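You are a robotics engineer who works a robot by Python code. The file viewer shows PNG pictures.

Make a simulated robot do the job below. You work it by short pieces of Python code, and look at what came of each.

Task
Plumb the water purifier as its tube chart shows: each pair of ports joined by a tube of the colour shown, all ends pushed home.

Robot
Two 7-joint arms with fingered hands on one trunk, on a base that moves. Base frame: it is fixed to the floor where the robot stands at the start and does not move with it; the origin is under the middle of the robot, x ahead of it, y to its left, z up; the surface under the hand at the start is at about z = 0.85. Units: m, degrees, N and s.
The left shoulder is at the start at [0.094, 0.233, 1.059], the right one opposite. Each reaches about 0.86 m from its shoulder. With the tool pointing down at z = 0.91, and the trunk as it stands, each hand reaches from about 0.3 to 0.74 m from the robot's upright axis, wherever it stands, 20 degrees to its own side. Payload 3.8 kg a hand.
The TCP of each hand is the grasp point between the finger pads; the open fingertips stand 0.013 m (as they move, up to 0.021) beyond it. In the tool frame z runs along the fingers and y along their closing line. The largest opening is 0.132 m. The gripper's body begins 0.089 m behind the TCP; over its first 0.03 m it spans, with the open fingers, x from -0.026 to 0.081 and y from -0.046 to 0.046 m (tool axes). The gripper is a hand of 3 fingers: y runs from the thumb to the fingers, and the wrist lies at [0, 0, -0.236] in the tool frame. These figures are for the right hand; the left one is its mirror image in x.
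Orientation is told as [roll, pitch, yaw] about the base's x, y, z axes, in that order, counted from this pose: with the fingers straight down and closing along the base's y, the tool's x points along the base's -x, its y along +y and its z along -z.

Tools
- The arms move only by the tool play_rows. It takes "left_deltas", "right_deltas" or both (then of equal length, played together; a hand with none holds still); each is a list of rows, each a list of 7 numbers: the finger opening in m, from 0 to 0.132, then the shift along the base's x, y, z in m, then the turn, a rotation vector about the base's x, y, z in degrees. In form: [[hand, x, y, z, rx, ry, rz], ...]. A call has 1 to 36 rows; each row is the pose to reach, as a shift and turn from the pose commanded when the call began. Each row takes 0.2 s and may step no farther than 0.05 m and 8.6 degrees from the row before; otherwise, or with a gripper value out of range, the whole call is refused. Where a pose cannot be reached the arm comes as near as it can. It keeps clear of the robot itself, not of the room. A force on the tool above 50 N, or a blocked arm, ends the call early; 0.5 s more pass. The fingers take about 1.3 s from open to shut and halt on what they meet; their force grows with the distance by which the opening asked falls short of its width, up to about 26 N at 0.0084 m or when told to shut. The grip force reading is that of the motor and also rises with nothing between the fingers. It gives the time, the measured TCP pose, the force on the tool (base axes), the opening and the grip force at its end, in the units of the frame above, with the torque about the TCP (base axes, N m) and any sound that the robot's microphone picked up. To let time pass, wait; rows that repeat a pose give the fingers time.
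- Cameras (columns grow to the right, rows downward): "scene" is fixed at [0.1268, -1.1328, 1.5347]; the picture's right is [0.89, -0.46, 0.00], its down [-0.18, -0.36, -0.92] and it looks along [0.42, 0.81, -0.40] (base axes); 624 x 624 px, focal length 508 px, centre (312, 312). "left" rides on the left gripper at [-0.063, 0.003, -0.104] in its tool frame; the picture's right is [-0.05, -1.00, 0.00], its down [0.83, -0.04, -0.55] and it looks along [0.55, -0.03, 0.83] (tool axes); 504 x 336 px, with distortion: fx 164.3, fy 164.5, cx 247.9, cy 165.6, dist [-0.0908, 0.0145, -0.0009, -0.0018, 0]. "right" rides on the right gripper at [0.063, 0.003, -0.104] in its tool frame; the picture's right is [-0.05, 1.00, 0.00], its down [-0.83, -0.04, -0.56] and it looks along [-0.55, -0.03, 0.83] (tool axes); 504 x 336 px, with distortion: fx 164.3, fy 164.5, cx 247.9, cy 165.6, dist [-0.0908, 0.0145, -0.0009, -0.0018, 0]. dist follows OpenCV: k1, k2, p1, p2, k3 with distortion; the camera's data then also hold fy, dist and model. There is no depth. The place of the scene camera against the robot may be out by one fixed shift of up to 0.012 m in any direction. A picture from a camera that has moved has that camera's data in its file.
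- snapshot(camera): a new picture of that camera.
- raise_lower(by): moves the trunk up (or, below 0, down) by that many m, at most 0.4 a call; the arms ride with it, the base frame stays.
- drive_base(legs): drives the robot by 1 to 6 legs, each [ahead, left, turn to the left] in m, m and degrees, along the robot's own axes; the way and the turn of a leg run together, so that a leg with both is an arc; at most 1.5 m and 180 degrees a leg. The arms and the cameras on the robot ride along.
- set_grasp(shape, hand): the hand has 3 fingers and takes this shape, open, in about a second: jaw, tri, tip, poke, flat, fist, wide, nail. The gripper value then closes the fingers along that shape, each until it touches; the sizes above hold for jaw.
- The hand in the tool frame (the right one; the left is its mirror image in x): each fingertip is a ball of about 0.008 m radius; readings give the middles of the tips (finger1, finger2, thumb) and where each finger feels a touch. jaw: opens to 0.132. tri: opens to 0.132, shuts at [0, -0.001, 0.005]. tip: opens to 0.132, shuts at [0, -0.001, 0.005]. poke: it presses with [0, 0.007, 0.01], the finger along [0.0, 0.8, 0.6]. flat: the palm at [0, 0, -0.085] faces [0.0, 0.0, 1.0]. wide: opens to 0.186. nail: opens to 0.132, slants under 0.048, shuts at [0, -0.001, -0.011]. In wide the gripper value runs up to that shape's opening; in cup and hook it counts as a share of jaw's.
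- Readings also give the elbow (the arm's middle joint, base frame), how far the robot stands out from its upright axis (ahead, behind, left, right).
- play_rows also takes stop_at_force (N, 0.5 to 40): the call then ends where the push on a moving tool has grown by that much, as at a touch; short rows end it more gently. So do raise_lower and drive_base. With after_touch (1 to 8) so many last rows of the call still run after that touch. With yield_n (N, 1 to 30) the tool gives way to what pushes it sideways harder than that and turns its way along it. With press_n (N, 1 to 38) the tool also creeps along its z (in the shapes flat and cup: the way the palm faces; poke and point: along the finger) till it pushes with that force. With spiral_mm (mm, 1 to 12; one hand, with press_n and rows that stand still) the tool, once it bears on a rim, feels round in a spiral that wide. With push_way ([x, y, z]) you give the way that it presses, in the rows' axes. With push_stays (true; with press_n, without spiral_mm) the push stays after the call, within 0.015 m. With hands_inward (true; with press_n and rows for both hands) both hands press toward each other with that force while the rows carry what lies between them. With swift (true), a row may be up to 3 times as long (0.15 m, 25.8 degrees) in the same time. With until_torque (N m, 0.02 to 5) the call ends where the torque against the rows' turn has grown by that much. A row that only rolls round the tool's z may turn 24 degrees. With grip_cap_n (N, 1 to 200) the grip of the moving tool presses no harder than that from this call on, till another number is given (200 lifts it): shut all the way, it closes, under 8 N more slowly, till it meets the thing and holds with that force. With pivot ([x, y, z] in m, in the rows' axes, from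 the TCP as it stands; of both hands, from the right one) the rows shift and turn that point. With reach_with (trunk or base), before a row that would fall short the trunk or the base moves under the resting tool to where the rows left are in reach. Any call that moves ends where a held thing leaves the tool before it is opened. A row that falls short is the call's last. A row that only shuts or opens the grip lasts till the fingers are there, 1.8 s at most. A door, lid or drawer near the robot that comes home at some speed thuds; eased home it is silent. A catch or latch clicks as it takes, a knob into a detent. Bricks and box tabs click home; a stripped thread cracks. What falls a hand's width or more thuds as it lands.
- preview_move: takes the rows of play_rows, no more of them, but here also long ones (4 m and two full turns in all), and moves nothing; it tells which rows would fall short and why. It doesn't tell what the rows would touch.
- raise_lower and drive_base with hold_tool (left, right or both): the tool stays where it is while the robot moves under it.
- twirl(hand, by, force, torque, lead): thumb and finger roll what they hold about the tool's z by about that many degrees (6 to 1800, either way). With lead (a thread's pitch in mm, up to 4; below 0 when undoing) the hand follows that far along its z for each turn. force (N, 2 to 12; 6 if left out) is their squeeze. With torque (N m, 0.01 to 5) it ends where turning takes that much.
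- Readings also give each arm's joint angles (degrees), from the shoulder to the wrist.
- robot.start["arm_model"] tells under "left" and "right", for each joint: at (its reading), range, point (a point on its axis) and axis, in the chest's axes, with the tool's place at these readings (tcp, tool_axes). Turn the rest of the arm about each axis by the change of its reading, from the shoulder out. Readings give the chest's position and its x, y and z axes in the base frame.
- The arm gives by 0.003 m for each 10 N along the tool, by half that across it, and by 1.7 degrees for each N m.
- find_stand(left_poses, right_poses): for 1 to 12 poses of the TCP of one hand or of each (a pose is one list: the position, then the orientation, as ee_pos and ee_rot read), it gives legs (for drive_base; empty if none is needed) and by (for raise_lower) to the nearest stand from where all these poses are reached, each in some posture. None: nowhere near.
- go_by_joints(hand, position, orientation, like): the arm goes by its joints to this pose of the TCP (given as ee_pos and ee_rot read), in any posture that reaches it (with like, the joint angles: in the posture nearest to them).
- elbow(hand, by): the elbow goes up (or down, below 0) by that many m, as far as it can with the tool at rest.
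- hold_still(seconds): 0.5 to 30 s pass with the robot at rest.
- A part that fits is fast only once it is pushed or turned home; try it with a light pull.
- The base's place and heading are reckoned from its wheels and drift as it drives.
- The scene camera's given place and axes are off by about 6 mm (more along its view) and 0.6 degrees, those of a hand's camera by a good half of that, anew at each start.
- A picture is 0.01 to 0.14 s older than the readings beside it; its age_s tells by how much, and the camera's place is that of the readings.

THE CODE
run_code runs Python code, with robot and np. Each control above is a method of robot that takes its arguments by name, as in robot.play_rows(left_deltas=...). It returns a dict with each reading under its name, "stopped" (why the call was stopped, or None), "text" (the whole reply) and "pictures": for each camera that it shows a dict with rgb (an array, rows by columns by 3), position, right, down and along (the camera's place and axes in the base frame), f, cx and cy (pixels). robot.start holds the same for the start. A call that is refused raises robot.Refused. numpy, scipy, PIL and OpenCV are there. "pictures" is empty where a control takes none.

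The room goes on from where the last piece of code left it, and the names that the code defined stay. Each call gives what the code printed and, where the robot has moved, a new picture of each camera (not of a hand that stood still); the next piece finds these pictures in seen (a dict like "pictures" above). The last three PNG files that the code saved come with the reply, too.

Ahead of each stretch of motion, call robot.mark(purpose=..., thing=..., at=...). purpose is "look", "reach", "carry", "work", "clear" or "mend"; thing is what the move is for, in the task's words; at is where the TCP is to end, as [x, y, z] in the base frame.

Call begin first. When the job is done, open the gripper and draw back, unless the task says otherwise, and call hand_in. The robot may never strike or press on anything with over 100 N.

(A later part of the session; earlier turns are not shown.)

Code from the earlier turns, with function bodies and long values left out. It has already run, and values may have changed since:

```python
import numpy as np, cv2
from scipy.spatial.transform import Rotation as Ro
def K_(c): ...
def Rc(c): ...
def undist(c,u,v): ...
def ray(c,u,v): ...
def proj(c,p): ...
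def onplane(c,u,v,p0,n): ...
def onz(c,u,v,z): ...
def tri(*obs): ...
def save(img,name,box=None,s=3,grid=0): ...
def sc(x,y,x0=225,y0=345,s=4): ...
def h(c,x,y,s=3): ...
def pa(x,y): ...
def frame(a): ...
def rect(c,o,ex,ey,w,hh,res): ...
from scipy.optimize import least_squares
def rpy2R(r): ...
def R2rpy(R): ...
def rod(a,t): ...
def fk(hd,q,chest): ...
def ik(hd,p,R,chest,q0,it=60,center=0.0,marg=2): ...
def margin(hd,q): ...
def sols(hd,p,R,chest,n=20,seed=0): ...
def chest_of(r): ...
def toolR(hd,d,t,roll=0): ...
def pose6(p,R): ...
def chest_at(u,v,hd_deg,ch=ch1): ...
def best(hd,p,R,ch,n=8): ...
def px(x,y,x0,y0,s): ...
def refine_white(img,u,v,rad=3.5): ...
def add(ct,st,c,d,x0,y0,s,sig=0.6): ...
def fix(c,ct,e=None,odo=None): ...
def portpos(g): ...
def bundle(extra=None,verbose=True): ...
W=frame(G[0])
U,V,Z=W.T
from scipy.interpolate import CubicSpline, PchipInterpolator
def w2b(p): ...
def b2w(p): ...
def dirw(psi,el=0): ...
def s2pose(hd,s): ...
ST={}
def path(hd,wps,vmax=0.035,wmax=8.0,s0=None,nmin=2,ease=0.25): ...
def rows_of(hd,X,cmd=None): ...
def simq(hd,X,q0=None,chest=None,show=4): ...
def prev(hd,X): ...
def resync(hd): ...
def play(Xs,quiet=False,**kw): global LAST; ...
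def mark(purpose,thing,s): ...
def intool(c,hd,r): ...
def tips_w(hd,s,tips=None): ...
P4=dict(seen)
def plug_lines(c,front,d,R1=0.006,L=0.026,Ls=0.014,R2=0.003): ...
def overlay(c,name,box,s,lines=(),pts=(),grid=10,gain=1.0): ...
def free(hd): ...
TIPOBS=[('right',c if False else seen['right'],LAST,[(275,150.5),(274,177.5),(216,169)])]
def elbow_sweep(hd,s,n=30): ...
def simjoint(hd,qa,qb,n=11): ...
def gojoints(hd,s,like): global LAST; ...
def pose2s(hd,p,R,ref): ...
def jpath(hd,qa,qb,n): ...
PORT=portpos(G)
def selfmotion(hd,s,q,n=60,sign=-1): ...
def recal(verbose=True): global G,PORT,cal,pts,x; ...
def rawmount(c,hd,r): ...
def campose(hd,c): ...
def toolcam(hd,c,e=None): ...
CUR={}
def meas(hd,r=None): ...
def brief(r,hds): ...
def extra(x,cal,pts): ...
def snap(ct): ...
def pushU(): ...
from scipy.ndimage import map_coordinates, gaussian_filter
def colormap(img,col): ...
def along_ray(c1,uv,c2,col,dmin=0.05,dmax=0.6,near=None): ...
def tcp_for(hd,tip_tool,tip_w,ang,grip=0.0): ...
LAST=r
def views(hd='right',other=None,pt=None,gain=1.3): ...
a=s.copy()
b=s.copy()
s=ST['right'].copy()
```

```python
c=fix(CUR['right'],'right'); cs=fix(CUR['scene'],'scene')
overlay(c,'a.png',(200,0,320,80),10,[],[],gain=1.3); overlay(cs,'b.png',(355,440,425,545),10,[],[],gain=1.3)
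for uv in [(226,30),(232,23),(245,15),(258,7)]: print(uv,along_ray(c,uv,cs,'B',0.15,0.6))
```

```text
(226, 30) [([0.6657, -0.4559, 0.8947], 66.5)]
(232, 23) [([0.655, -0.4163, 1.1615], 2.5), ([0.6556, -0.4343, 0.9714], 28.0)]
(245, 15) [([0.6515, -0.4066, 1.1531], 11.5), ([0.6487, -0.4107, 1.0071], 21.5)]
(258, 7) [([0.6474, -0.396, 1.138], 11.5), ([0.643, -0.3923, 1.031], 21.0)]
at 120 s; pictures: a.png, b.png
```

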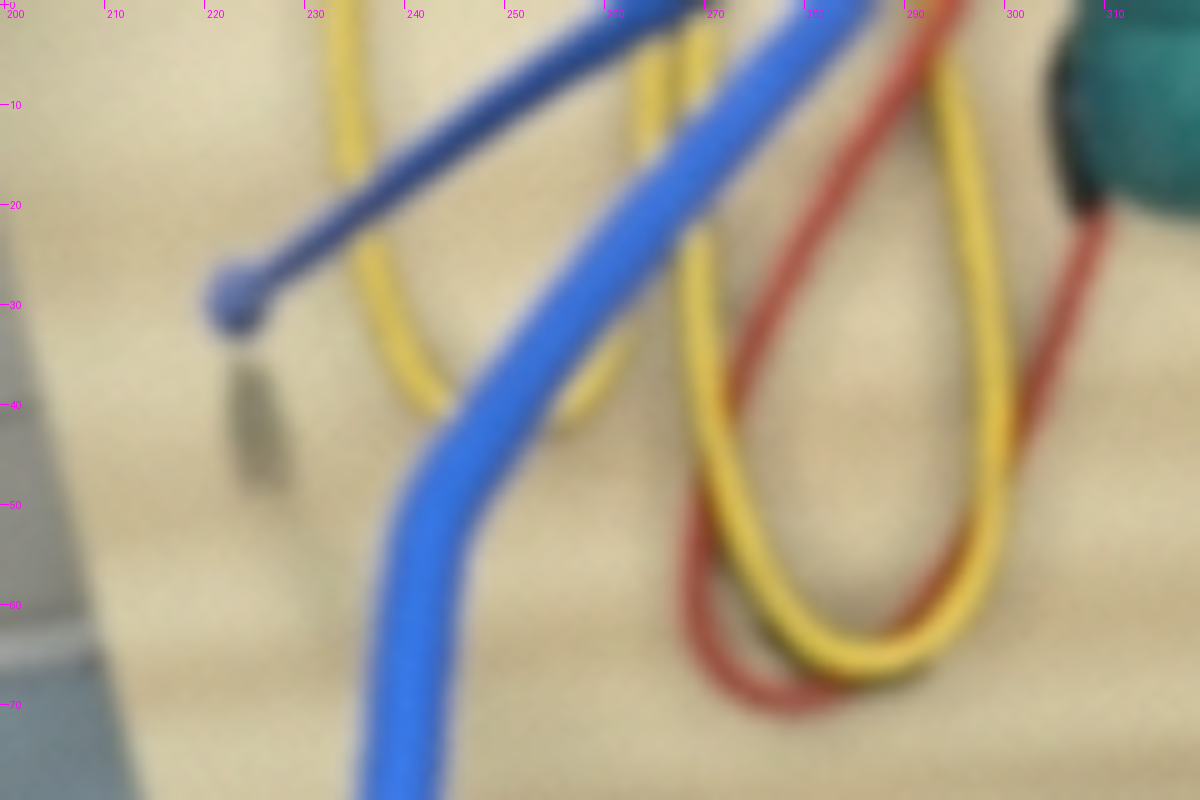

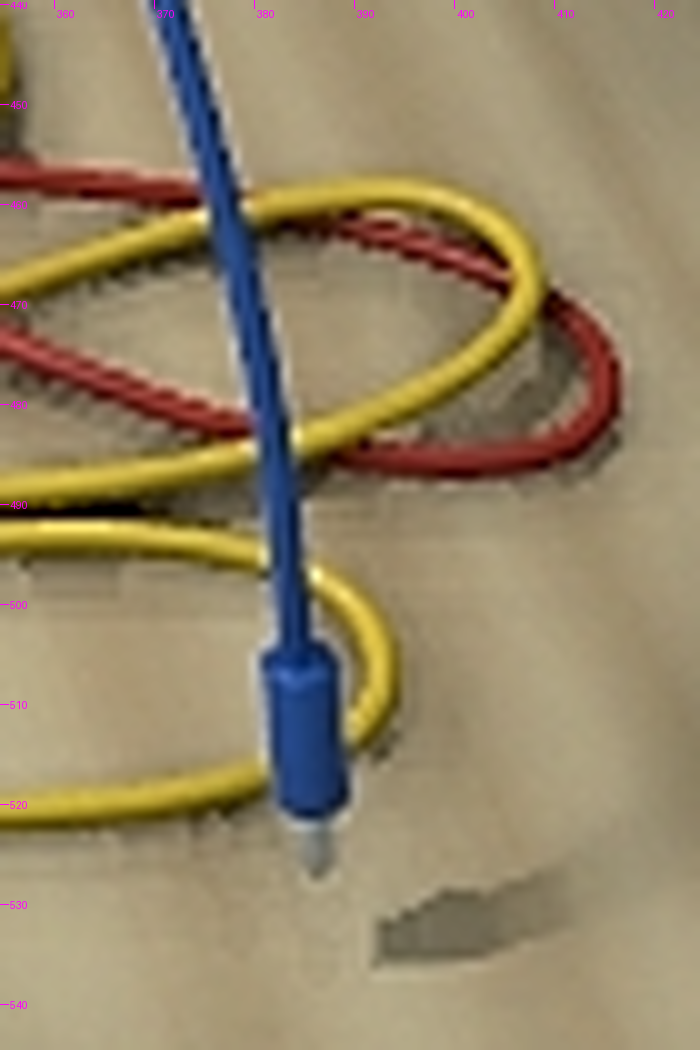

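```python
lib5=r'''
from scipy.spatial.transform import RotationSpline, Slerp
class Pz:
    "TCP pose in wall axes"
    def __init__(s,p,R,g): s.p=np.array(p,float); s.R=np.array(R,float); s.g=float(g)
    def mv(s,d=(0,0,0),t=(0,0,0),g=None): return Pz(s.p+np.array(d,float)+s.R@np.array(t,float),s.R,s.g if g is None else g)
    def rot(s,rv,about=None,g=None):
        Q=Ro.from_rotvec(np.radians(rv)).as_matrix(); a=s.p if about is None else np.array(about,float)
        return Pz(a+Q@(s.p-a),Q@s.R,s.g if g is None else g)
    def at(s,t): return s.p+s.R@np.array(t,float)
    def tool(s,pw): return s.R.T@(np.array(pw,float)-s.p)
    def __repr__(s): return 'Pz(%s x%s z%s g=%.3f)'%(s.p.round(4),s.R[:,0].round(2),s.R[:,2].round(2),s.g)
SX={'right':-1.0,'left':1.0}
def unit(v): v=np.array(v,float); return v/np.linalg.norm(v)
def ER(hd,psi,el=0,roll=0,t=0): return Ro.from_euler('ZYX',[psi,-el,roll],degrees=True).as_matrix()@toolR(hd,[1,0,0],t)
def DZ(hd,d,z):
    d=unit(d); z=unit(np.array(z,float)-d*(np.array(z,float)@d)); x=SX[hd]*d; return np.array([x,np.cross(z,x),z]).T
def EP(hd,p,psi,el=0,roll=0,g=0.0,tp=(0,0,0)):
    R=ER(hd,psi,el,roll); return Pz(np.array(p,float)-R@np.array(tp,float),R,g)
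def angs(hd,P):
    F=P.R@toolR(hd,[1,0,0],0).T; a=Ro.from_matrix(F).as_euler('ZYX',degrees=True); return np.array([a[0],-a[1],a[2]])
C={}
def now(hd):
    p,R=meas(hd); return Pz(b2w(p),W.T@R,C[hd].g if hd in C else 0)
def sync(hd):
    C[hd]=now(hd); return C[hd]
def gap(a,b): return np.linalg.norm(a.p-b.p),np.degrees(Ro.from_matrix(b.R@a.R.T).magnitude())
def spl(wps,vmax=0.035,wmax=7.5,ease=(1,1),nmin=2):
    L=[max(gap(a,b)[0]/vmax,gap(a,b)[1]/wmax,abs(a.g-b.g)/0.022,1e-3) for a,b in zip(wps[:-1],wps[1:])]
    k=np.r_[0,np.cumsum(L)]; f=PchipInterpolator(k,np.array([np.r_[w.p,w.g] for w in wps]),axis=0)
    rots=Ro.from_matrix(np.array([w.R for w in wps])); tt=np.linspace(0,k[-1],300); tt[-1]=k[-1]
    Q=Slerp(k,rots)(tt).as_quat()
    for i in range(1,len(Q)):
        if Q[i]@Q[i-1]<0: Q[i]*=-1
    if len(wps)>2:
        m=int(min(60,max(3,2.0/k[-1]*300))); Qp=np.vstack([2*Q[0]-Q[m:0:-1],Q,2*Q[-1]-Q[-2:-m-2:-1]])
        Q=np.array([np.convolve(Qp[:,j],np.ones(2*m+1)/(2*m+1),'valid') for j in range(4)]).T
    Rr_=Ro.from_quat(Q); X=f(tt)
    dl=np.maximum.reduce([np.linalg.norm(np.diff(X[:,:3],axis=0),axis=1)/vmax,np.degrees((Rr_[1:]*Rr_[:-1].inv()).magnitude())/wmax,np.abs(np.diff(X[:,3]))/0.022])+1e-7
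    c=np.r_[0,np.cumsum(dl)]; T=c[-1]; n=max(nmin,int(np.ceil(T)))
    while True:
        w=np.ones(n)
        if ease[0] and n>2: w[0]=0.45
        if ease[0] and n>6: w[1]=0.8
        if ease[1] and n>1: w[-1]=0.3
        if ease[1] and n>4: w[-2]=0.7
        if T/w.sum()<=1: break
        n+=1
    ts=np.interp(np.cumsum(w)/w.sum()*T,c,tt); ts[-1]=tt[-1]; Xs=f(ts); Rs=Slerp(tt,Rr_)(np.clip(ts,0,tt[-1])).as_matrix()
    out=[Pz(x[:3],R,x[3]) for x,R in zip(Xs,Rs)]; out[-1]=wps[-1]; return out
def route(hd,wps,**kw): return spl([C[hd]]+list(wps),**kw)
def rowsP(hd,X):
    a=C[hd]; out=[]; prev=np.zeros(3)
    for x in X:
        rv=W@Ro.from_matrix(x.R@a.R.T).as_rotvec(); n=np.linalg.norm(rv)
        if n>1e-6:
            alt=rv/n*(n-2*np.pi)
            if np.linalg.norm(alt-prev)<np.linalg.norm(rv-prev): rv=alt
        prev=rv; out.append([float(np.clip(x.g,0,0.132))]+[float(t) for t in W@(x.p-a.p)]+[float(t) for t in np.degrees(rv)])
    return out
def hand_spheres(hd,g):
    h=max(g,0)/2+0.0085; S_=[]; k=float(np.clip((0.075-g)/0.035,0,1)); zt=0.005-0.016*k
    for x,sg in ((0.012,1),(-0.012,1),(0,-1)):
        tip=np.array([x,sg*h,zt]); dip=tip+(k*np.array([0,sg*0.021,-0.007])+(1-k)*np.array([0,sg*0.008,-0.022]))
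        pip=np.array([x,sg*min(0.056,max(0.05,h+0.03)),-0.044]); base=np.array([x,sg*0.03,-0.09])
        for a,b,r_ in ((tip,dip,0.0085),(dip,pip,0.0095),(pip,base,0.011)):
            for t in (0,0.33,0.66): S_.append(np.r_[a+(b-a)*t,r_])
    for y in (-0.02,0,0.02):
        for z in (-0.105,-0.125): S_.append([0,y,z,0.028])
    for z in (-0.15,-0.175,-0.2): S_.append([0,0,z,0.033])
    S_.append([0,0,-0.236,0.04]); s=-SX[hd]
    S_+= [[s*0.068,0,-0.113,0.018],[s*0.045,0,-0.118,0.008],[-s*0.034,0,-0.11,0.011],[-s*0.034,0,-0.13,0.011]]
    return np.array(S_)
BOX=dict(table=([0.437,-0.52,0.80],[0.856,0.16,0.8503]),unit=([0.777,-0.488,0.95],[0.9,0.128,1.183]),uv=([0.777,-0.447,1.18],[0.9,-0.168,1.263]),tin=([0.777,-0.04,1.18],[0.9,0.018,1.30]),
         tank=([0.757,-0.12,1.295],[0.9,0.10,1.6]),wall=([0.852,-2,0],[1.2,2,3]))
def boxd(P,b):
    lo,hi=np.array(b[0]),np.array(b[1]); q=np.maximum(lo-P,P-hi)
    return np.linalg.norm(np.maximum(q,0),axis=-1)+np.minimum(q.max(-1),0)
TUBES={}
def bodyS(hd,x,q=None):
    S_=hand_spheres(hd,x.g); P=x.p+S_[:,:3]@x.R.T; r_=S_[:,3]
    if q is not None:
        pts=fk(hd,q,chest_of(LAST))[2]; e,w=b2w(pts[3]),b2w(pts[5])
        P=np.vstack([P]+[w+(e-w)*t for t in np.linspace(0.12,1,8)]); r_=np.r_[r_,np.linspace(0.04,0.055,8)]
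    return P,r_
def check(hd,X,show=0,skip=(),pv=True):
    q=np.array(LAST[hd+'_joint angles'],float); ch=chest_of(LAST); best={}; oth='left' if hd=='right' else 'right'
    Po,ro=bodyS(oth,C[oth],np.array(LAST[oth+'_joint angles'],float)); mm=999; em=0
    for i,x in enumerate(X):
        q,e=ik(hd,w2b(x.p),W@x.R,ch,q,it=20,center=0.05); mm=min(mm,margin(hd,q)); em=max(em,e); P,r_=bodyS(hd,x,q)
        ds={k:(boxd(P,b)-r_) for k,b in BOX.items()}; ds['other']=(np.linalg.norm(P[:,None]-Po[None],axis=2)-ro[None]).min(1)-r_
        for k,t in TUBES.items():
            if k not in skip: ds[k]=np.linalg.norm(P[:,None]-t[None],axis=2).min(1)-r_-0.003
        for k,d in ds.items():
            if k not in best or d.min()<best[k][0]: best[k]=(round(float(d.min()),3),i,int(d.argmin()))
        if show and (i%show==0 or i==len(X)-1): print('  ',i,q.round().astype(int).tolist(),round(e,4))
    print(hd,'rows',len(X),'margin',round(mm),'ikerr',round(em,4),'q end',q.round().astype(int).tolist(),{k:v for k,v in best.items() if v[0]<0.03})
    if pv:
        Y=X if len(X)<=36 else [X[i] for i in np.round(np.linspace(0,len(X)-1,36)).astype(int)]
        t=robot.preview_move(**{hd+'_deltas':rowsP(hd,Y)})['text'].split('\n')[0]; print('  ',t); return t.startswith('every')
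def rep(r,hds):
    for hd in hds:
        m=now(hd); c=C[hd]
        print(hd,'t',r['clock'],'p',m.p.round(4),'ang',angs(hd,m).round(1),'err',((m.p-c.p)*1000).round(1),'F',b2w(r[hd+'_contact_force']).round(1),'Fm',b2w(r[hd+'_mean force']).round(1) if hd+'_mean force' in r else '','w',r[hd+'_gripper_width'],'gf',r[hd+'_finger_force'],'q',np.round(r[hd+'_joint angles']).astype(int).tolist())
        if c.g<0.005 or r.get(hd+'_touch'): print('   tips',r[hd+'_fingertips'],'touch',r.get(hd+'_touch'))
    ex=[l for l in r['text'].split('\n') if not l.startswith(('left_','right_','clock','trunk travel','robot x','stands out','chest ')) and 'joints allow' not in l]
    if ex or r['stopped']: print('  >>',' / '.join(ex) if ex else r['stopped'])
def go(quiet=False,loaded=False,**kw):
    global LAST
    Xs={hd:list(kw.pop(hd)) for hd in ('left','right') if hd in kw}; n=max(len(X) for X in Xs.values())
    Xs={hd:X+[X[-1]]*(n-len(X)) for hd,X in Xs.items()}
    nc=-(-n//36); cuts=np.round(np.linspace(0,n,nc+1)).astype(int)
    for a,b in zip(cuts[:-1],cuts[1:]):
        r=robot.play_rows(**{hd+'_deltas':rowsP(hd,X[a:b]) for hd,X in Xs.items()},**kw); LAST=r
        for hd,X in Xs.items(): C[hd]=X[b-1]
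        if r['stopped'] or 'out of reach' in r['text']: break
    if not quiet or r['stopped']: rep(r,Xs)
    for hd in Xs:
        m=now(hd); dp,da=gap(m,C[hd]); F=b2w(r.get(hd+'_mean force',r[hd+'_contact_force']))
        if r['stopped'] or 'press_n' in kw or da>1.5: C[hd]=m
        elif not loaded: C[hd]=Pz(C[hd].p+(m.p-C[hd].p)*(0.5 if dp<0.0025 else 0.9),C[hd].R,C[hd].g)
    return r
def mk(purpose,thing,P): robot.mark(purpose=purpose,thing=thing,at=[round(float(t),4) for t in w2b(P.p)])
def wcam(ct,new=True):
    c=fix(snap(ct) if new else CUR[ct],ct); o=dict(c)
    for k in ('position','right','down','along'): o[k]=W.T@c[k]
    return o
def PW(k): return b2w(PORT[k])
def ray_hits(c1,uv,c2,col,dmin=0.05,dmax=0.7):
    o,d_=ray(c1,*uv); ts=np.arange(dmin,dmax,0.0005); Pn=o+ts[:,None]*d_; q=proj(c2,Pn)
    m=map_coordinates(gaussian_filter(colormap(c2['rgb'],col),0.7),[q[:,1],q[:,0]],order=1); m[Pn[:,2]<0.848]=0; out=[]; i=0
    while i<len(m):
        if m[i]>0.3:
            j=i
            while j<len(m) and m[j]>0.3: j+=1
            out.append(((o+d_*np.average(ts[i:j],weights=m[i:j])).round(4).tolist(),round((j-i)*0.5,1))); i=j
        i+=1
    return out
def tipsw(hd): P=now(hd); return [P.at(t) for t in LAST[hd+'_fingertips']]
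def around(c,name,p,half=45,s=10,lines=(),pts=(),gain=1.25):
    q=proj(c,p); hx,hy=(half,half) if np.isscalar(half) else half
    overlay(c,name,(q[0]-hx,q[1]-hy,q[0]+hx,q[1]+hy),s,lines,proj(c,list(pts)*2) if len(pts) else [],gain=gain)
def dense(pts,step=0.006):
    pts=np.array(pts,float); k=np.r_[0,np.cumsum(np.linalg.norm(np.diff(pts,axis=0),axis=1))]
    return CubicSpline(k,pts)(np.arange(0,k[-1],step))
'''
open('lib5.py','w').write(lib5); exec(lib5)
for hd,g in (('right',0.0),('left',0.03)): sync(hd); C[hd].g=g
TUBES['B1']=dense([(0.778,-0.4177,1.228),(0.753,-0.4177,1.228),(0.72,-0.415,1.218),(0.69,-0.41,1.195),(0.665,-0.40,1.155),(0.645,-0.375,1.09),(0.643,-0.39,1.031),(0.6487,-0.41,1.0),(0.6556,-0.434,0.965),(0.664,-0.457,0.905),(0.668,-0.465,0.868)])
cs=wcam('scene'); print('tank',[onplane(cs,*uv,[0,v,0],[0,1,0]) for uv,v in [((381,206),-0.11),((381,206),-0.09),((381,78),-0.11)]],[onplane(cs,*uv,[u,0,0],[1,0,0]) for uv,u in [((378,205),0.76),((347,185),0.76),((378,205),0.745),((347,185),0.745)]])
a=C['right']; dg=unit([0.12,-0.27,-0.95]); Rg=DZ('right',dg,[0.3,0.93,-0.2]); G2=Pz(np.array([0.662,-0.452,0.923])-Rg@[0,0,-0.007],Rg,0.03); print(angs('right',G2))
pre=G2.mv(t=[0,0,-0.05])
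w1=a.mv(g=0.026); w2=a.mv([-0.012,-0.006,0.03],g=0.03); w3=EP('right',[0.69,-0.50,1.22],-8,-8,28,0.03); w4=EP('right',[0.665,-0.535,1.06],-30,-50,45,0.03)
XR=[w1,w1]+spl([w1,w2,w3,w4,pre]); check('right',XR+[G2],4)
fin=EP('right',PW('min_out')-[0.044,0,0],0,0,65,0,[0,0,-0.007]); 
XL=route('left',[EP('left',[0.62,-0.22,1.17],-36,35,-20,0.03),EP('left',[0.58,-0.12,1.13],-35,15,0,0.03)]); check('left',XL)
```

```text
tank [array([ 0.744 , -0.11  ,  1.3259]), array([ 0.7509, -0.09  ,  1.3215]), array([ 0.729 , -0.11  ,  1.5553])] [array([ 0.76  , -0.0434,  1.3135]), array([0.76  , 0.2146, 1.3111]), array([ 0.745 , -0.0882,  1.3233]), array([0.745 , 0.1585, 1.321 ])]
[-66.0375 -72.7234  40.8234]
   0 [122, 64, -82, 72, 105, -102, -51] 0.0
   4 [124, 70, -85, 65, 117, -105, -56] 0.0
   8 [110, 75, -79, 51, 134, -111, -61] 0.0001
   12 [85, 77, -64, 48, 144, -110, -48] 0.0001
   16 [51, 74, -34, 56, 147, -100, -31] 0.0
   20 [20, 58, 0, 75, 133, -80, -9] 0.0
   22 [20, 49, 2, 81, 123, -76, -3] 0.0
right rows 23 margin 4 ikerr 0.0001 q end [20, 49, 2, 81, 123, -76, -3] {'uv': (0.021, 1, 12), 'B1': (0.011, 1, 9)}
   every row is in reach
left rows 10 margin 30 ikerr 0.0001 q end [131, 56, -88, 114, -68, 72, 139] {}
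   every row is in reach
at 120 s; pictures: scene
```

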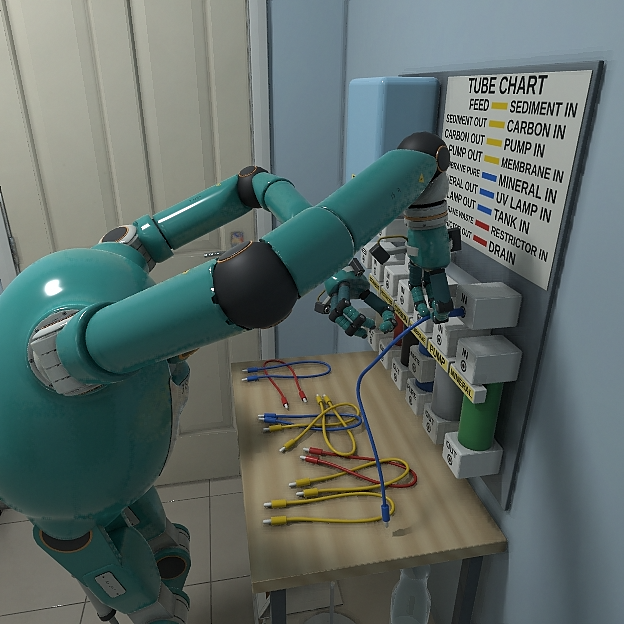

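```python
BOX['tank']=([0.74,-0.115,1.315],[0.9,0.14,1.6]); BOX['tin']=([0.777,-0.04,1.18],[0.9,0.018,1.32])
mk('clear','blue tube end',w2)
r=go(right=[w1,w1],quiet=True,loaded=True)
mk('reach','blue tube, second end',pre)
r=go(right=spl([C['right'],w2,w3,w4,pre]),left=XL)
cr,cs,cl=wcam('right'),wcam('scene'),wcam('left')
pr=np.array([0.664,-0.457,0.905])
around(cr,'a.png',pr,55,9,pts=[pr]); around(cs,'b.png',pr,45,10,pts=[pr]); around(cl,'c.png',pr,40,12,pts=[pr])
```

```text
left t 126.1 p [ 0.5816 -0.1198  1.1299] ang [-35.3  15.    0.2] err [ 1.6  0.2 -0.1] F [0.4 0.3 0.2] Fm  w 0.0291 gf 0.1 q [138, 56, -97, 114, -64, 67, 135]
right t 126.1 p [ 0.6485 -0.4927  0.9325] ang [-65.9 -72.5  41.1] err [-0.4 -0.9 -0.2] F [0.  0.2 0.8] Fm  w 0.0293 gf 0.1 q [26, 77, -33, 78, 165, -66, -28]
at 126 s; pictures: scene, right, left, a.png, b.png, c.png
```

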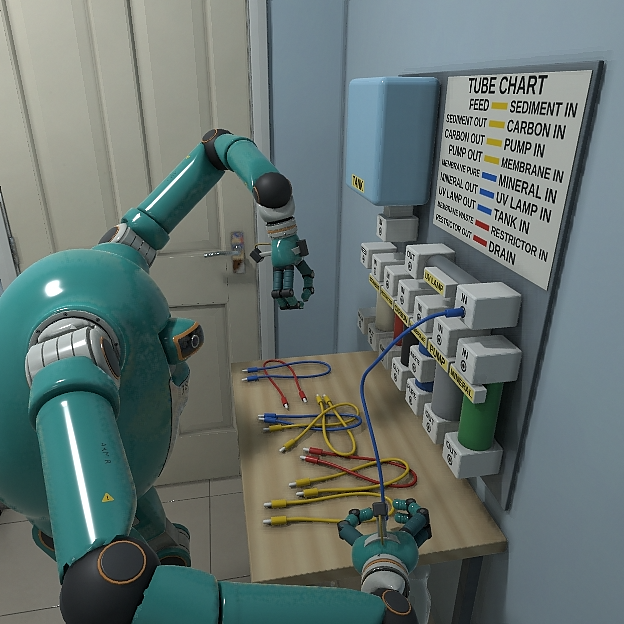

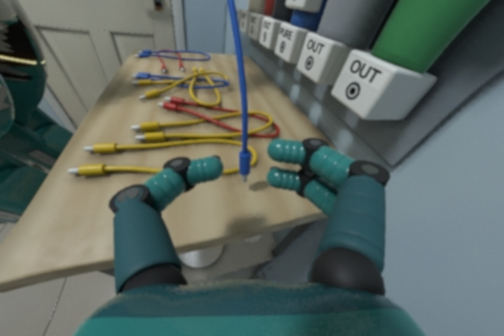

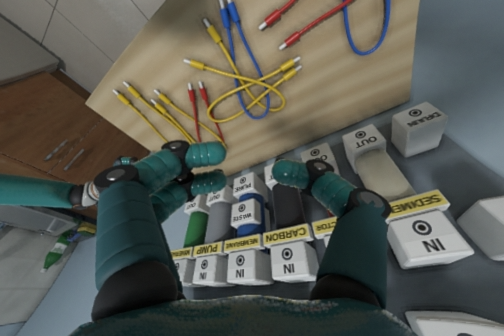

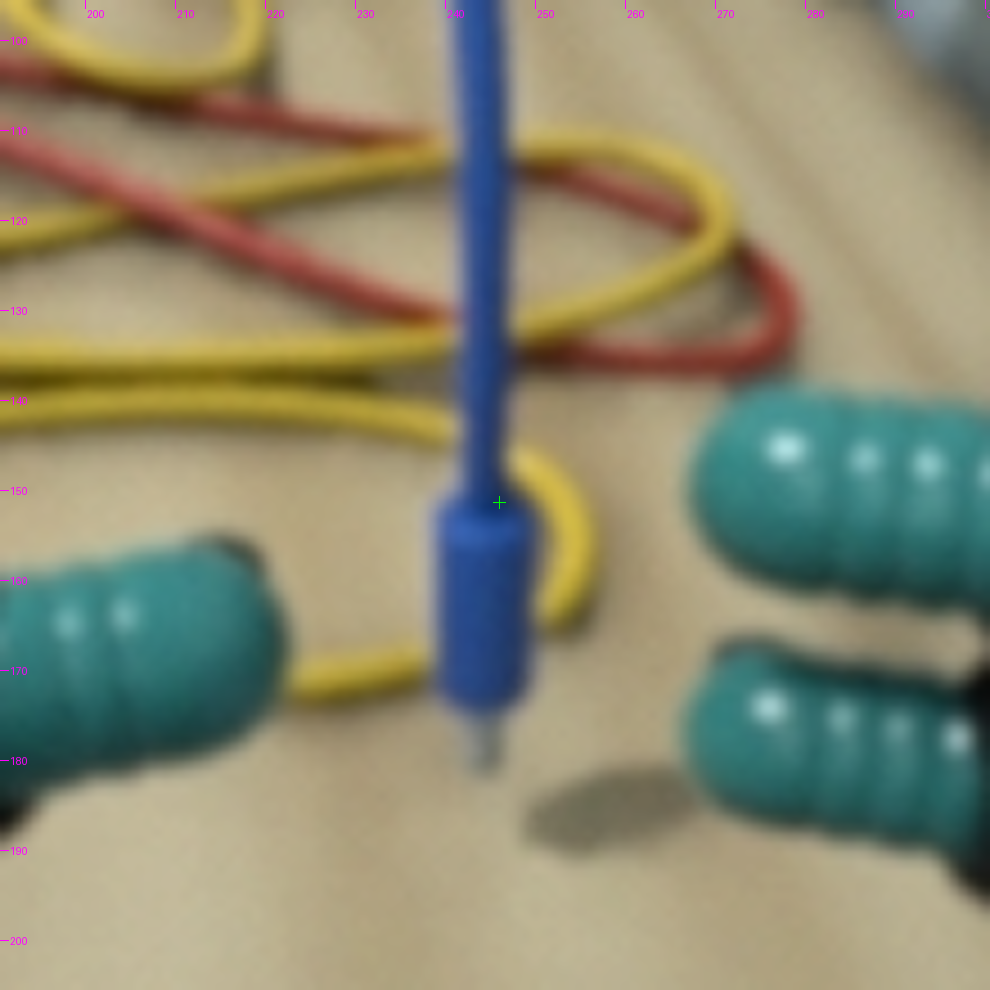

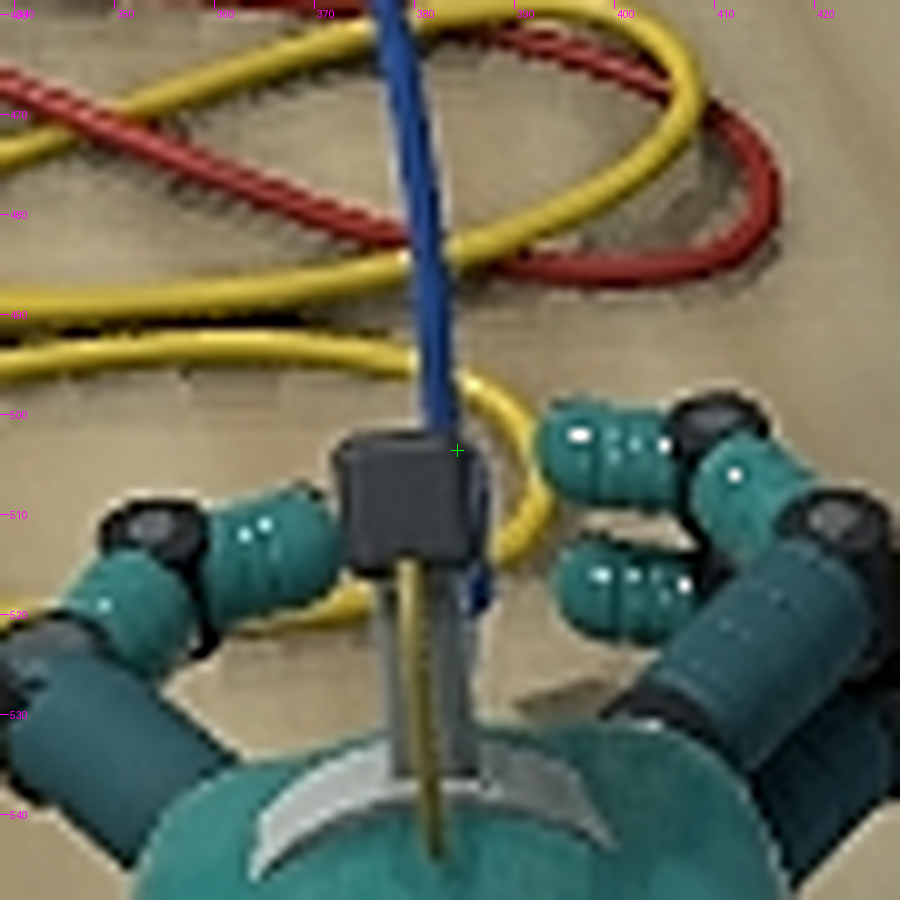

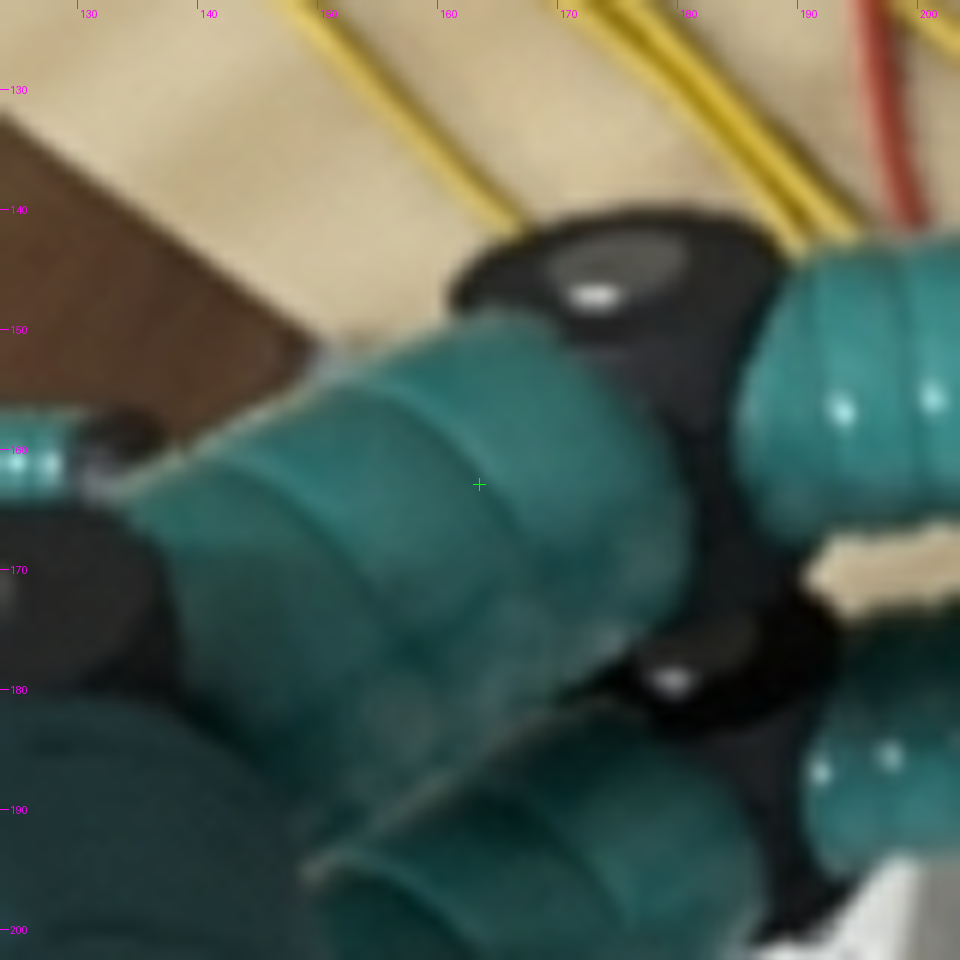

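```python
def tow(c):
    o=dict(c)
    for k in ('position','right','down','along'): o[k]=W.T@c[k]
    return o
ctop=tow(c); P=now('right')
re_,e=tri((ctop,223.5,29.5),(cr,244.3,152.3)); print(re_,e,P.tool(re_))
fr,e=tri((ctop,223.2,29.8),(cr,244.3,172)); print(fr,e,P.tool(fr),np.linalg.norm(fr-re_))
tb=[]
for uv in [(244.5,140),(244.4,128),(244.2,115),(243.8,100)]:
    hs=ray_hits(cr,uv,ctop,'B',0.12,0.2); print(uv,[(P.tool(h_[0]).round(4),h_[1]) for h_ in hs])
```

```text
[ 0.6628 -0.4589  0.9055] [0.0012, 0.0012] [-0.0182 -0.0008  0.0418]
[ 0.6644 -0.4635  0.8796] [0.0005, 0.0005] [-0.0444 -0.0031  0.0439] 0.026360984008322368
(244.5, 140) [(array([-0.0045, -0.0009,  0.0419]), 9.5)]
(244.4, 128) [(array([ 0.0077, -0.0003,  0.0422]), 8.5)]
(244.2, 115) [(array([0.0196, 0.0003, 0.0436]), 5.5)]
(243.8, 100) [(array([0.0326, 0.0007, 0.0443]), 4.5), (array([ 0.023 , -0.0004,  0.0904]), 1.5)]
at 126 s; pictures: none, as the robot has not moved
```

```python
G2=sync('right').mv(t=[0.0003,-0.0008,0.0492],g=0.018); X=route('right',[G2],vmax=0.014)
fin=EP('right',PW('min_out')-[0.044+0.03,0,0],0,0,55,0,[0,0,-0.007])
Y=spl([G2.mv(g=0),fin.mv(g=0)])
if check('right',X+Y+[fin.mv([0.03,0,0])],4):
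    mk('reach','blue tube, second end',G2)
    r=go(right=X+[G2.mv(g=0)]*2,grip_cap_n=9)
    cr=wcam('right'); around(cr,'a.png',now('right').at([-0.01,0,-0.007]),50,10,pts=tipsw('right'))
```

```text
0 [21, 69, -18, 78, 152, -69, -19] 0.0
   4 [20, 51, 1, 81, 126, -75, -4] 0.0
   8 [27, 47, 5, 76, 118, -86, -16] 0.0
   12 [37, 50, -1, 69, 115, -94, -42] 0.0
   16 [46, 54, -10, 66, 114, -95, -67] 0.0
   20 [57, 54, -20, 56, 113, -96, -83] 0.0
right rows 21 margin 12 ikerr 0.0 q end [57, 54, -20, 56, 113, -96, -83] {'unit': (0.019, 20, 15), 'B1': (-0.007, 8, 18)}
   every row is in reach
right t 129.3 p [ 0.6625 -0.4467  0.9203] ang [-65.8 -72.5  41. ] err [-0.3  0.2 -1.2] F [-0.2  0.4 -0.2] Fm [ 0.4  0.1 -0. ] w 0.0 gf 8.8 q [25, 68, -25, 82, 152, -62, -19]
   tips [[0.0117, 0.0045, -0.0093], [-0.0115, 0.0052, -0.0091], [-0.0001, -0.0105, -0.0102]] touch None
at 130 s; pictures: scene, right, a.png
```

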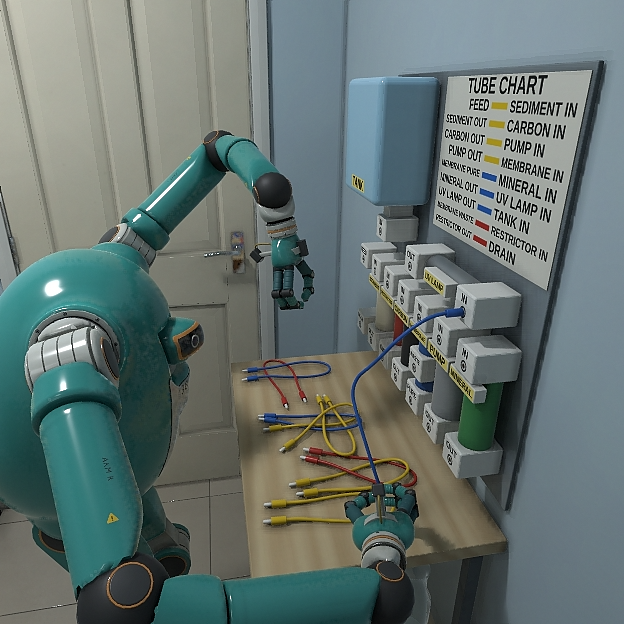

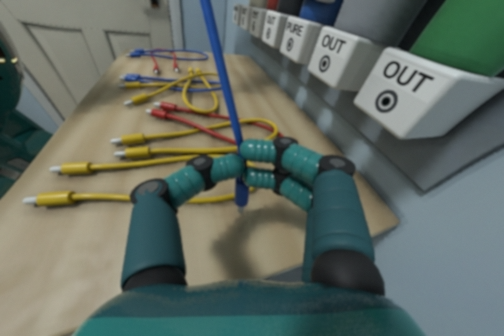

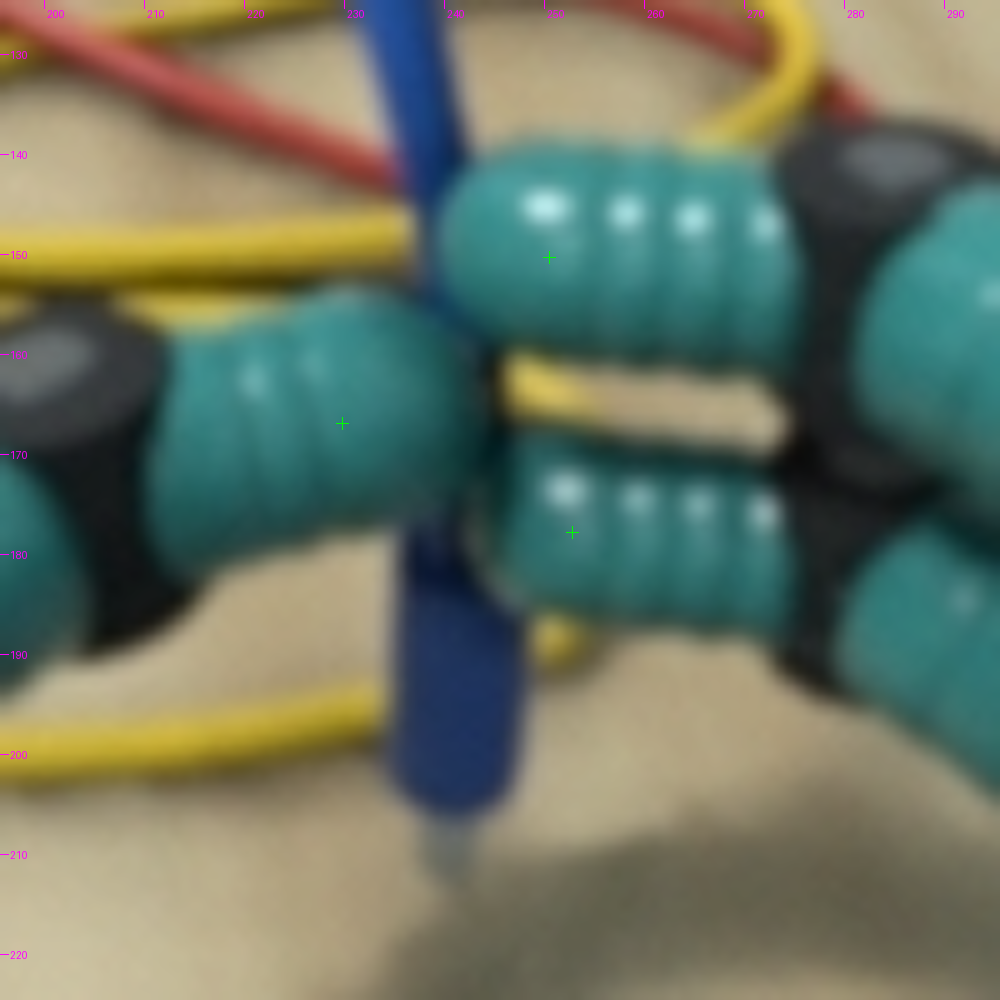

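```python
fin=EP('right',PW('min_out')-[0.044+0.032,0,0],3,4,55,0,[0,0,-0.006])
mid=Pz((C['right'].p+fin.p)/2+[-0.005,0,0.008],Slerp([0,1],Ro.from_matrix([C['right'].R,fin.R]))(0.5).as_matrix(),0)
mk('carry','blue tube end to MINERAL OUT',fin)
r=go(right=route('right',[mid,fin],wmax=6.5))
cr,cs,cl=wcam('right'),wcam('scene'),wcam('left'); P=now('right'); pc=P.at([-0.04,0,-0.006])
around(cr,'a.png',pc,45,11,pts=[PW('min_out')]); around(cs,'b.png',pc,(45,35),13,pts=[PW('min_out')])
```

```text
right t 133.3 p [ 0.7022 -0.4382  0.9639] ang [ 3.3  3.8 54.9] err [-0.4  1.1 -1.1] F [-0.3  0.8  0.8] Fm  w 0.0 gf 8.8 q [50, 58, -19, 67, 116, -92, -85]
   tips [[0.0117, 0.0045, -0.0093], [-0.0115, 0.0052, -0.0091], [-0.0001, -0.0105, -0.0102]] touch None
at 133 s; pictures: scene, right, a.png, b.png
```

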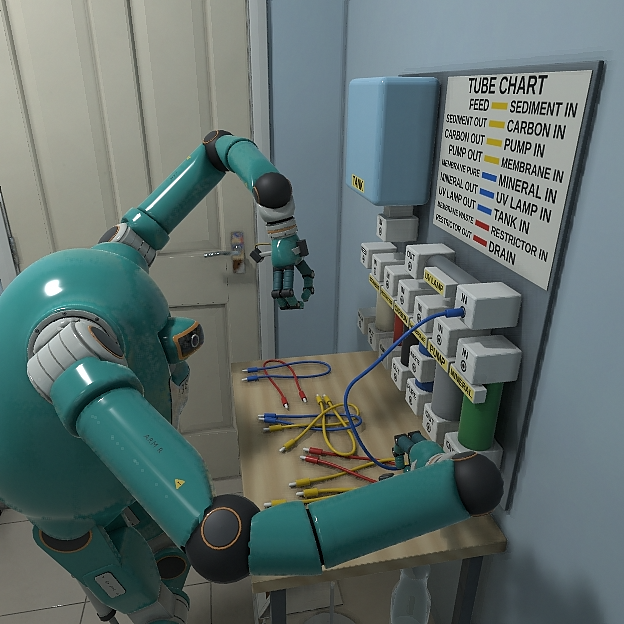

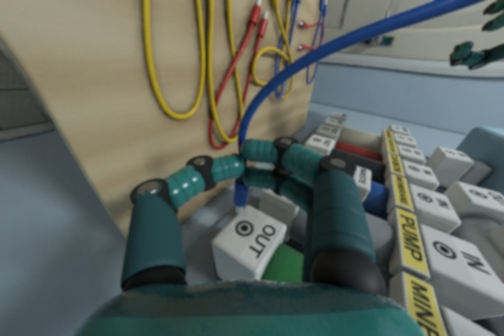

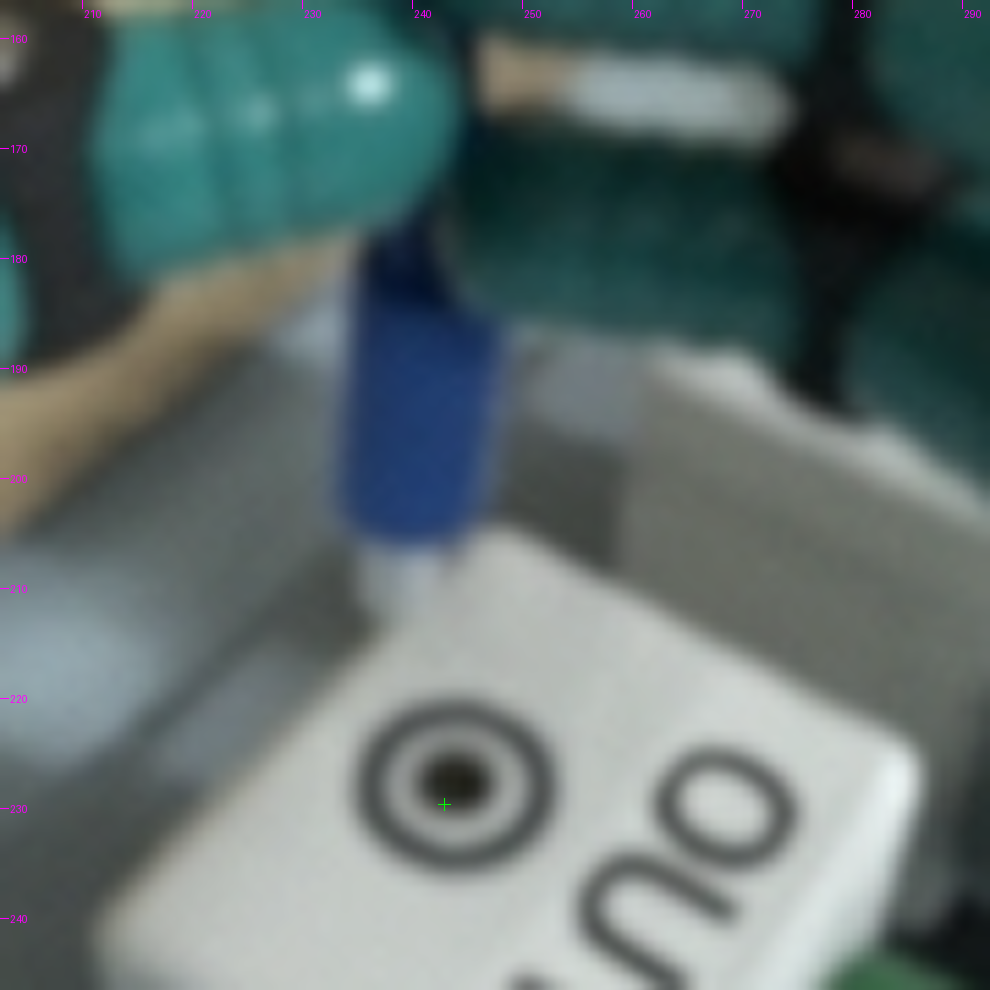

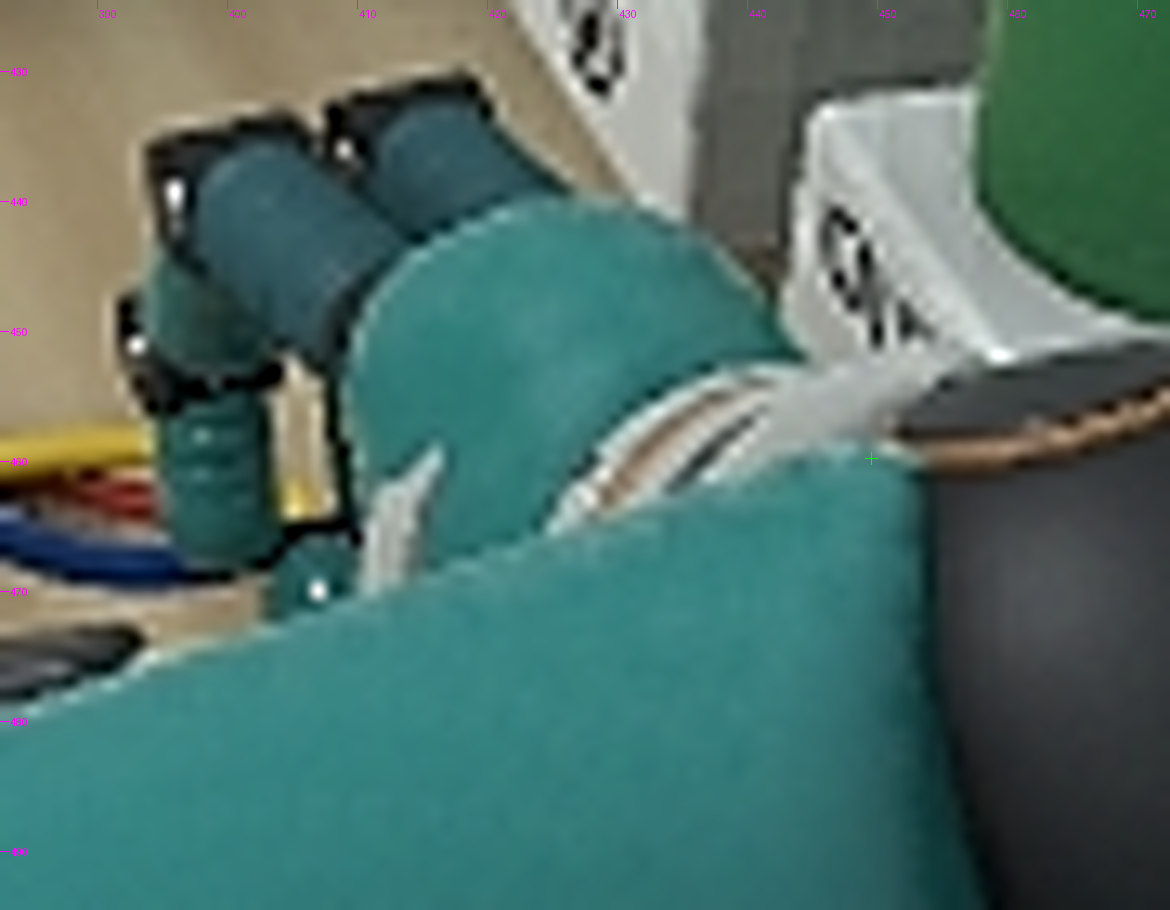

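```python
PL=dict(L=0.025,R=0.006,Ls=0.015,r=0.003)
def plug_feats(c,rear,d):
    n=c['position']-rear; n=unit(n-d*(n@d)); tc=rear+d*(PL['L']+PL['Ls']-PL['r'])
    v=unit(tc-c['position']); m=unit(d-v*(d@v))
    return proj(c,[rear+n*PL['R'],rear+d*PL['L']+n*PL['R'],tc+m*PL['r']])
# check sizes on table pictures
for nm,cc,f in [('t48',TIPOBS[0][1],[(247.8,161.6),(250.3,188.7),(251.6,197.5)]),('P4',P4['right'],[(243.3,145.9),(245.0,168.6),(245.6,175.6)])]:
    cw=tow(fix(cc,'right'))
    def res(x):
        PL['L'],PL['Ls']=x[3],x[4]; return (plug_feats(cw,np.array([x[0],x[1],0.8563]),np.array([np.cos(x[2]),np.sin(x[2]),0]))-f).ravel()
    s=least_squares(res,[0.5,-0.49,np.pi,0.025,0.015],x_scale=[.001,.001,.02,.001,.001]); print(nm,s.x,s.fun.round(2))
```

```text
t48 [ 0.5042 -0.5078  3.1721  0.0254  0.0155] [-0.06  0.01  0.23 -0.02 -0.17  0.02]
P4 [ 0.5059 -0.4848  2.9821  0.0258  0.0154] [-0.01  0.    0.04 -0.   -0.03  0.  ]
at 133 s; pictures: none, as the robot has not moved
```

```python
PL.update(L=0.0255,Ls=0.0154)
def plug_lines2(c,rear,d): return plug_lines(c,rear+d*PL['L'],d,R1=PL['R'],L=PL['L'],Ls=PL['Ls'],R2=PL['r'])
def fitheld(hd,f,zr=-0.0052,sz=0.001,extra_obs=()):
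    ct=toolcam(hd,CUR[hd]); sx=SX[hd]; P=campose(hd,CUR[hd]); P=Pz(b2w(P[0]),W.T@P[1],0)
    def dof(x): return unit([sx,np.tan(x[3]),np.tan(x[4])])
    def res(x):
        o=list(((plug_feats(ct,x[:3],dof(x))-np.array(f))/0.5).ravel())+[(x[2]-zr)/sz,x[4]/0.2]
        for cw,s_,uv,sg in extra_obs: o+=list((proj(cw,P.at(x[:3]+dof(x)*s_))-uv)/sg)
        return np.array(o)
    s=least_squares(res,[sx*0.019,0,zr,0,0],x_scale=[.001,.001,.001,.02,.02]); x=s.x; d=dof(x); tip=x[:3]+d*(PL['L']+PL['Ls'])
    print('held: rear',(x[:3]*1000).round(1),'yaw,pitch',np.degrees(x[3:]).round(1),'tip',(tip*1000).round(1),'res',s.fun.round(1)); return x[:3],d
def findring(cw,pw,rad=0.006):
    "best ring centre on the face plane near pw"
    g=cw['rgb'].astype(float).mean(2); th=np.linspace(0,2*np.pi,32,endpoint=False); e=np.stack([0*th,np.cos(th),np.sin(th)],1)
    f=cw['rgb'].astype(float); sat=(f.max(2)-f.min(2))/(f.max(2)+25)
    def samp(im,p,r_):
        q=proj(cw,p+e*r_); return map_coordinates(im,[q[:,1],q[:,0]],order=1,mode='nearest')
    def score(y,z):
        p=pw+[0,y,z]; a,b,c_=samp(g,p,0.0056),samp(g,p,0.0078),samp(g,p,0.0105); ok=(samp(sat,p,0.0078)<0.3)&(samp(sat,p,0.0105)<0.25)&(samp(sat,p,0.0056)<0.25)
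        return (((a+c_)/2-b)/((a+c_)/2+10)*ok).mean()
    best=(0,0)
    for st,n in ((0.001,int(rad/0.001)),(0.0002,5)):
        cand=[(best[0]+i*st,best[1]+j*st) for i in range(-n,n+1) for j in range(-n,n+1)]; sc_=[score(*t) for t in cand]; best=cand[int(np.argmax(sc_))]
    return pw+[0,best[0],best[1]],max(sc_)
def align(hd,P,rear,d,tipw,dirw_=(1,0,0)):
    dw=P.R@d; t=unit(dirw_); ax=np.cross(dw,t); an=np.arcsin(np.linalg.norm(ax)); Q=rod(ax/(np.linalg.norm(ax)+1e-12),an); R=Q@P.R
    return Pz(np.array(tipw)-R@(rear+d*(PL['L']+PL['Ls'])),R,P.g)
def showheld(hd,name,rear,d,pts=(),half=42,s=12,gain=1.4):
    cw=wcam(hd,False); p,R=campose(hd,CUR[hd]); P=Pz(b2w(p),W.T@R,0)
    around(cw,name,P.at(rear+d*0.025),half,s,plug_lines2(cw,P.at(rear),P.R@d),pts,gain)
rear,d=fitheld('right',[(241.6,184.3),(239.5,206.4),(238,213.6)])
hw,sc_=findring(cr,PW('min_out')); print(hw,sc_,(hw-PW('min_out'))*1000)
showheld('right','a.png',rear,d,[hw])
A1=align('right',now('right'),rear,d,hw-[0.006,0,0]); print(A1,angs('right',A1))
```

```text
held: rear [-15.3  -2.9  -5.2] yaw,pitch [-9.1  2.4] tip [-55.7  -9.3  -3.4] res [ 0.2 -0.1 -0.8  0.2  0.6 -0.1  0.   0.2]
[ 0.7786 -0.4418  0.9678] 0.377066998426836 [ 0.   2.4 -0.6]
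Pz([ 0.7163 -0.4368  0.9649] x[-0.99 -0.06 -0.15] z[ 0.04  0.82 -0.57] g=0.000) [ 3.2671  8.8011 54.5782]
at 133 s; pictures: a.png
```

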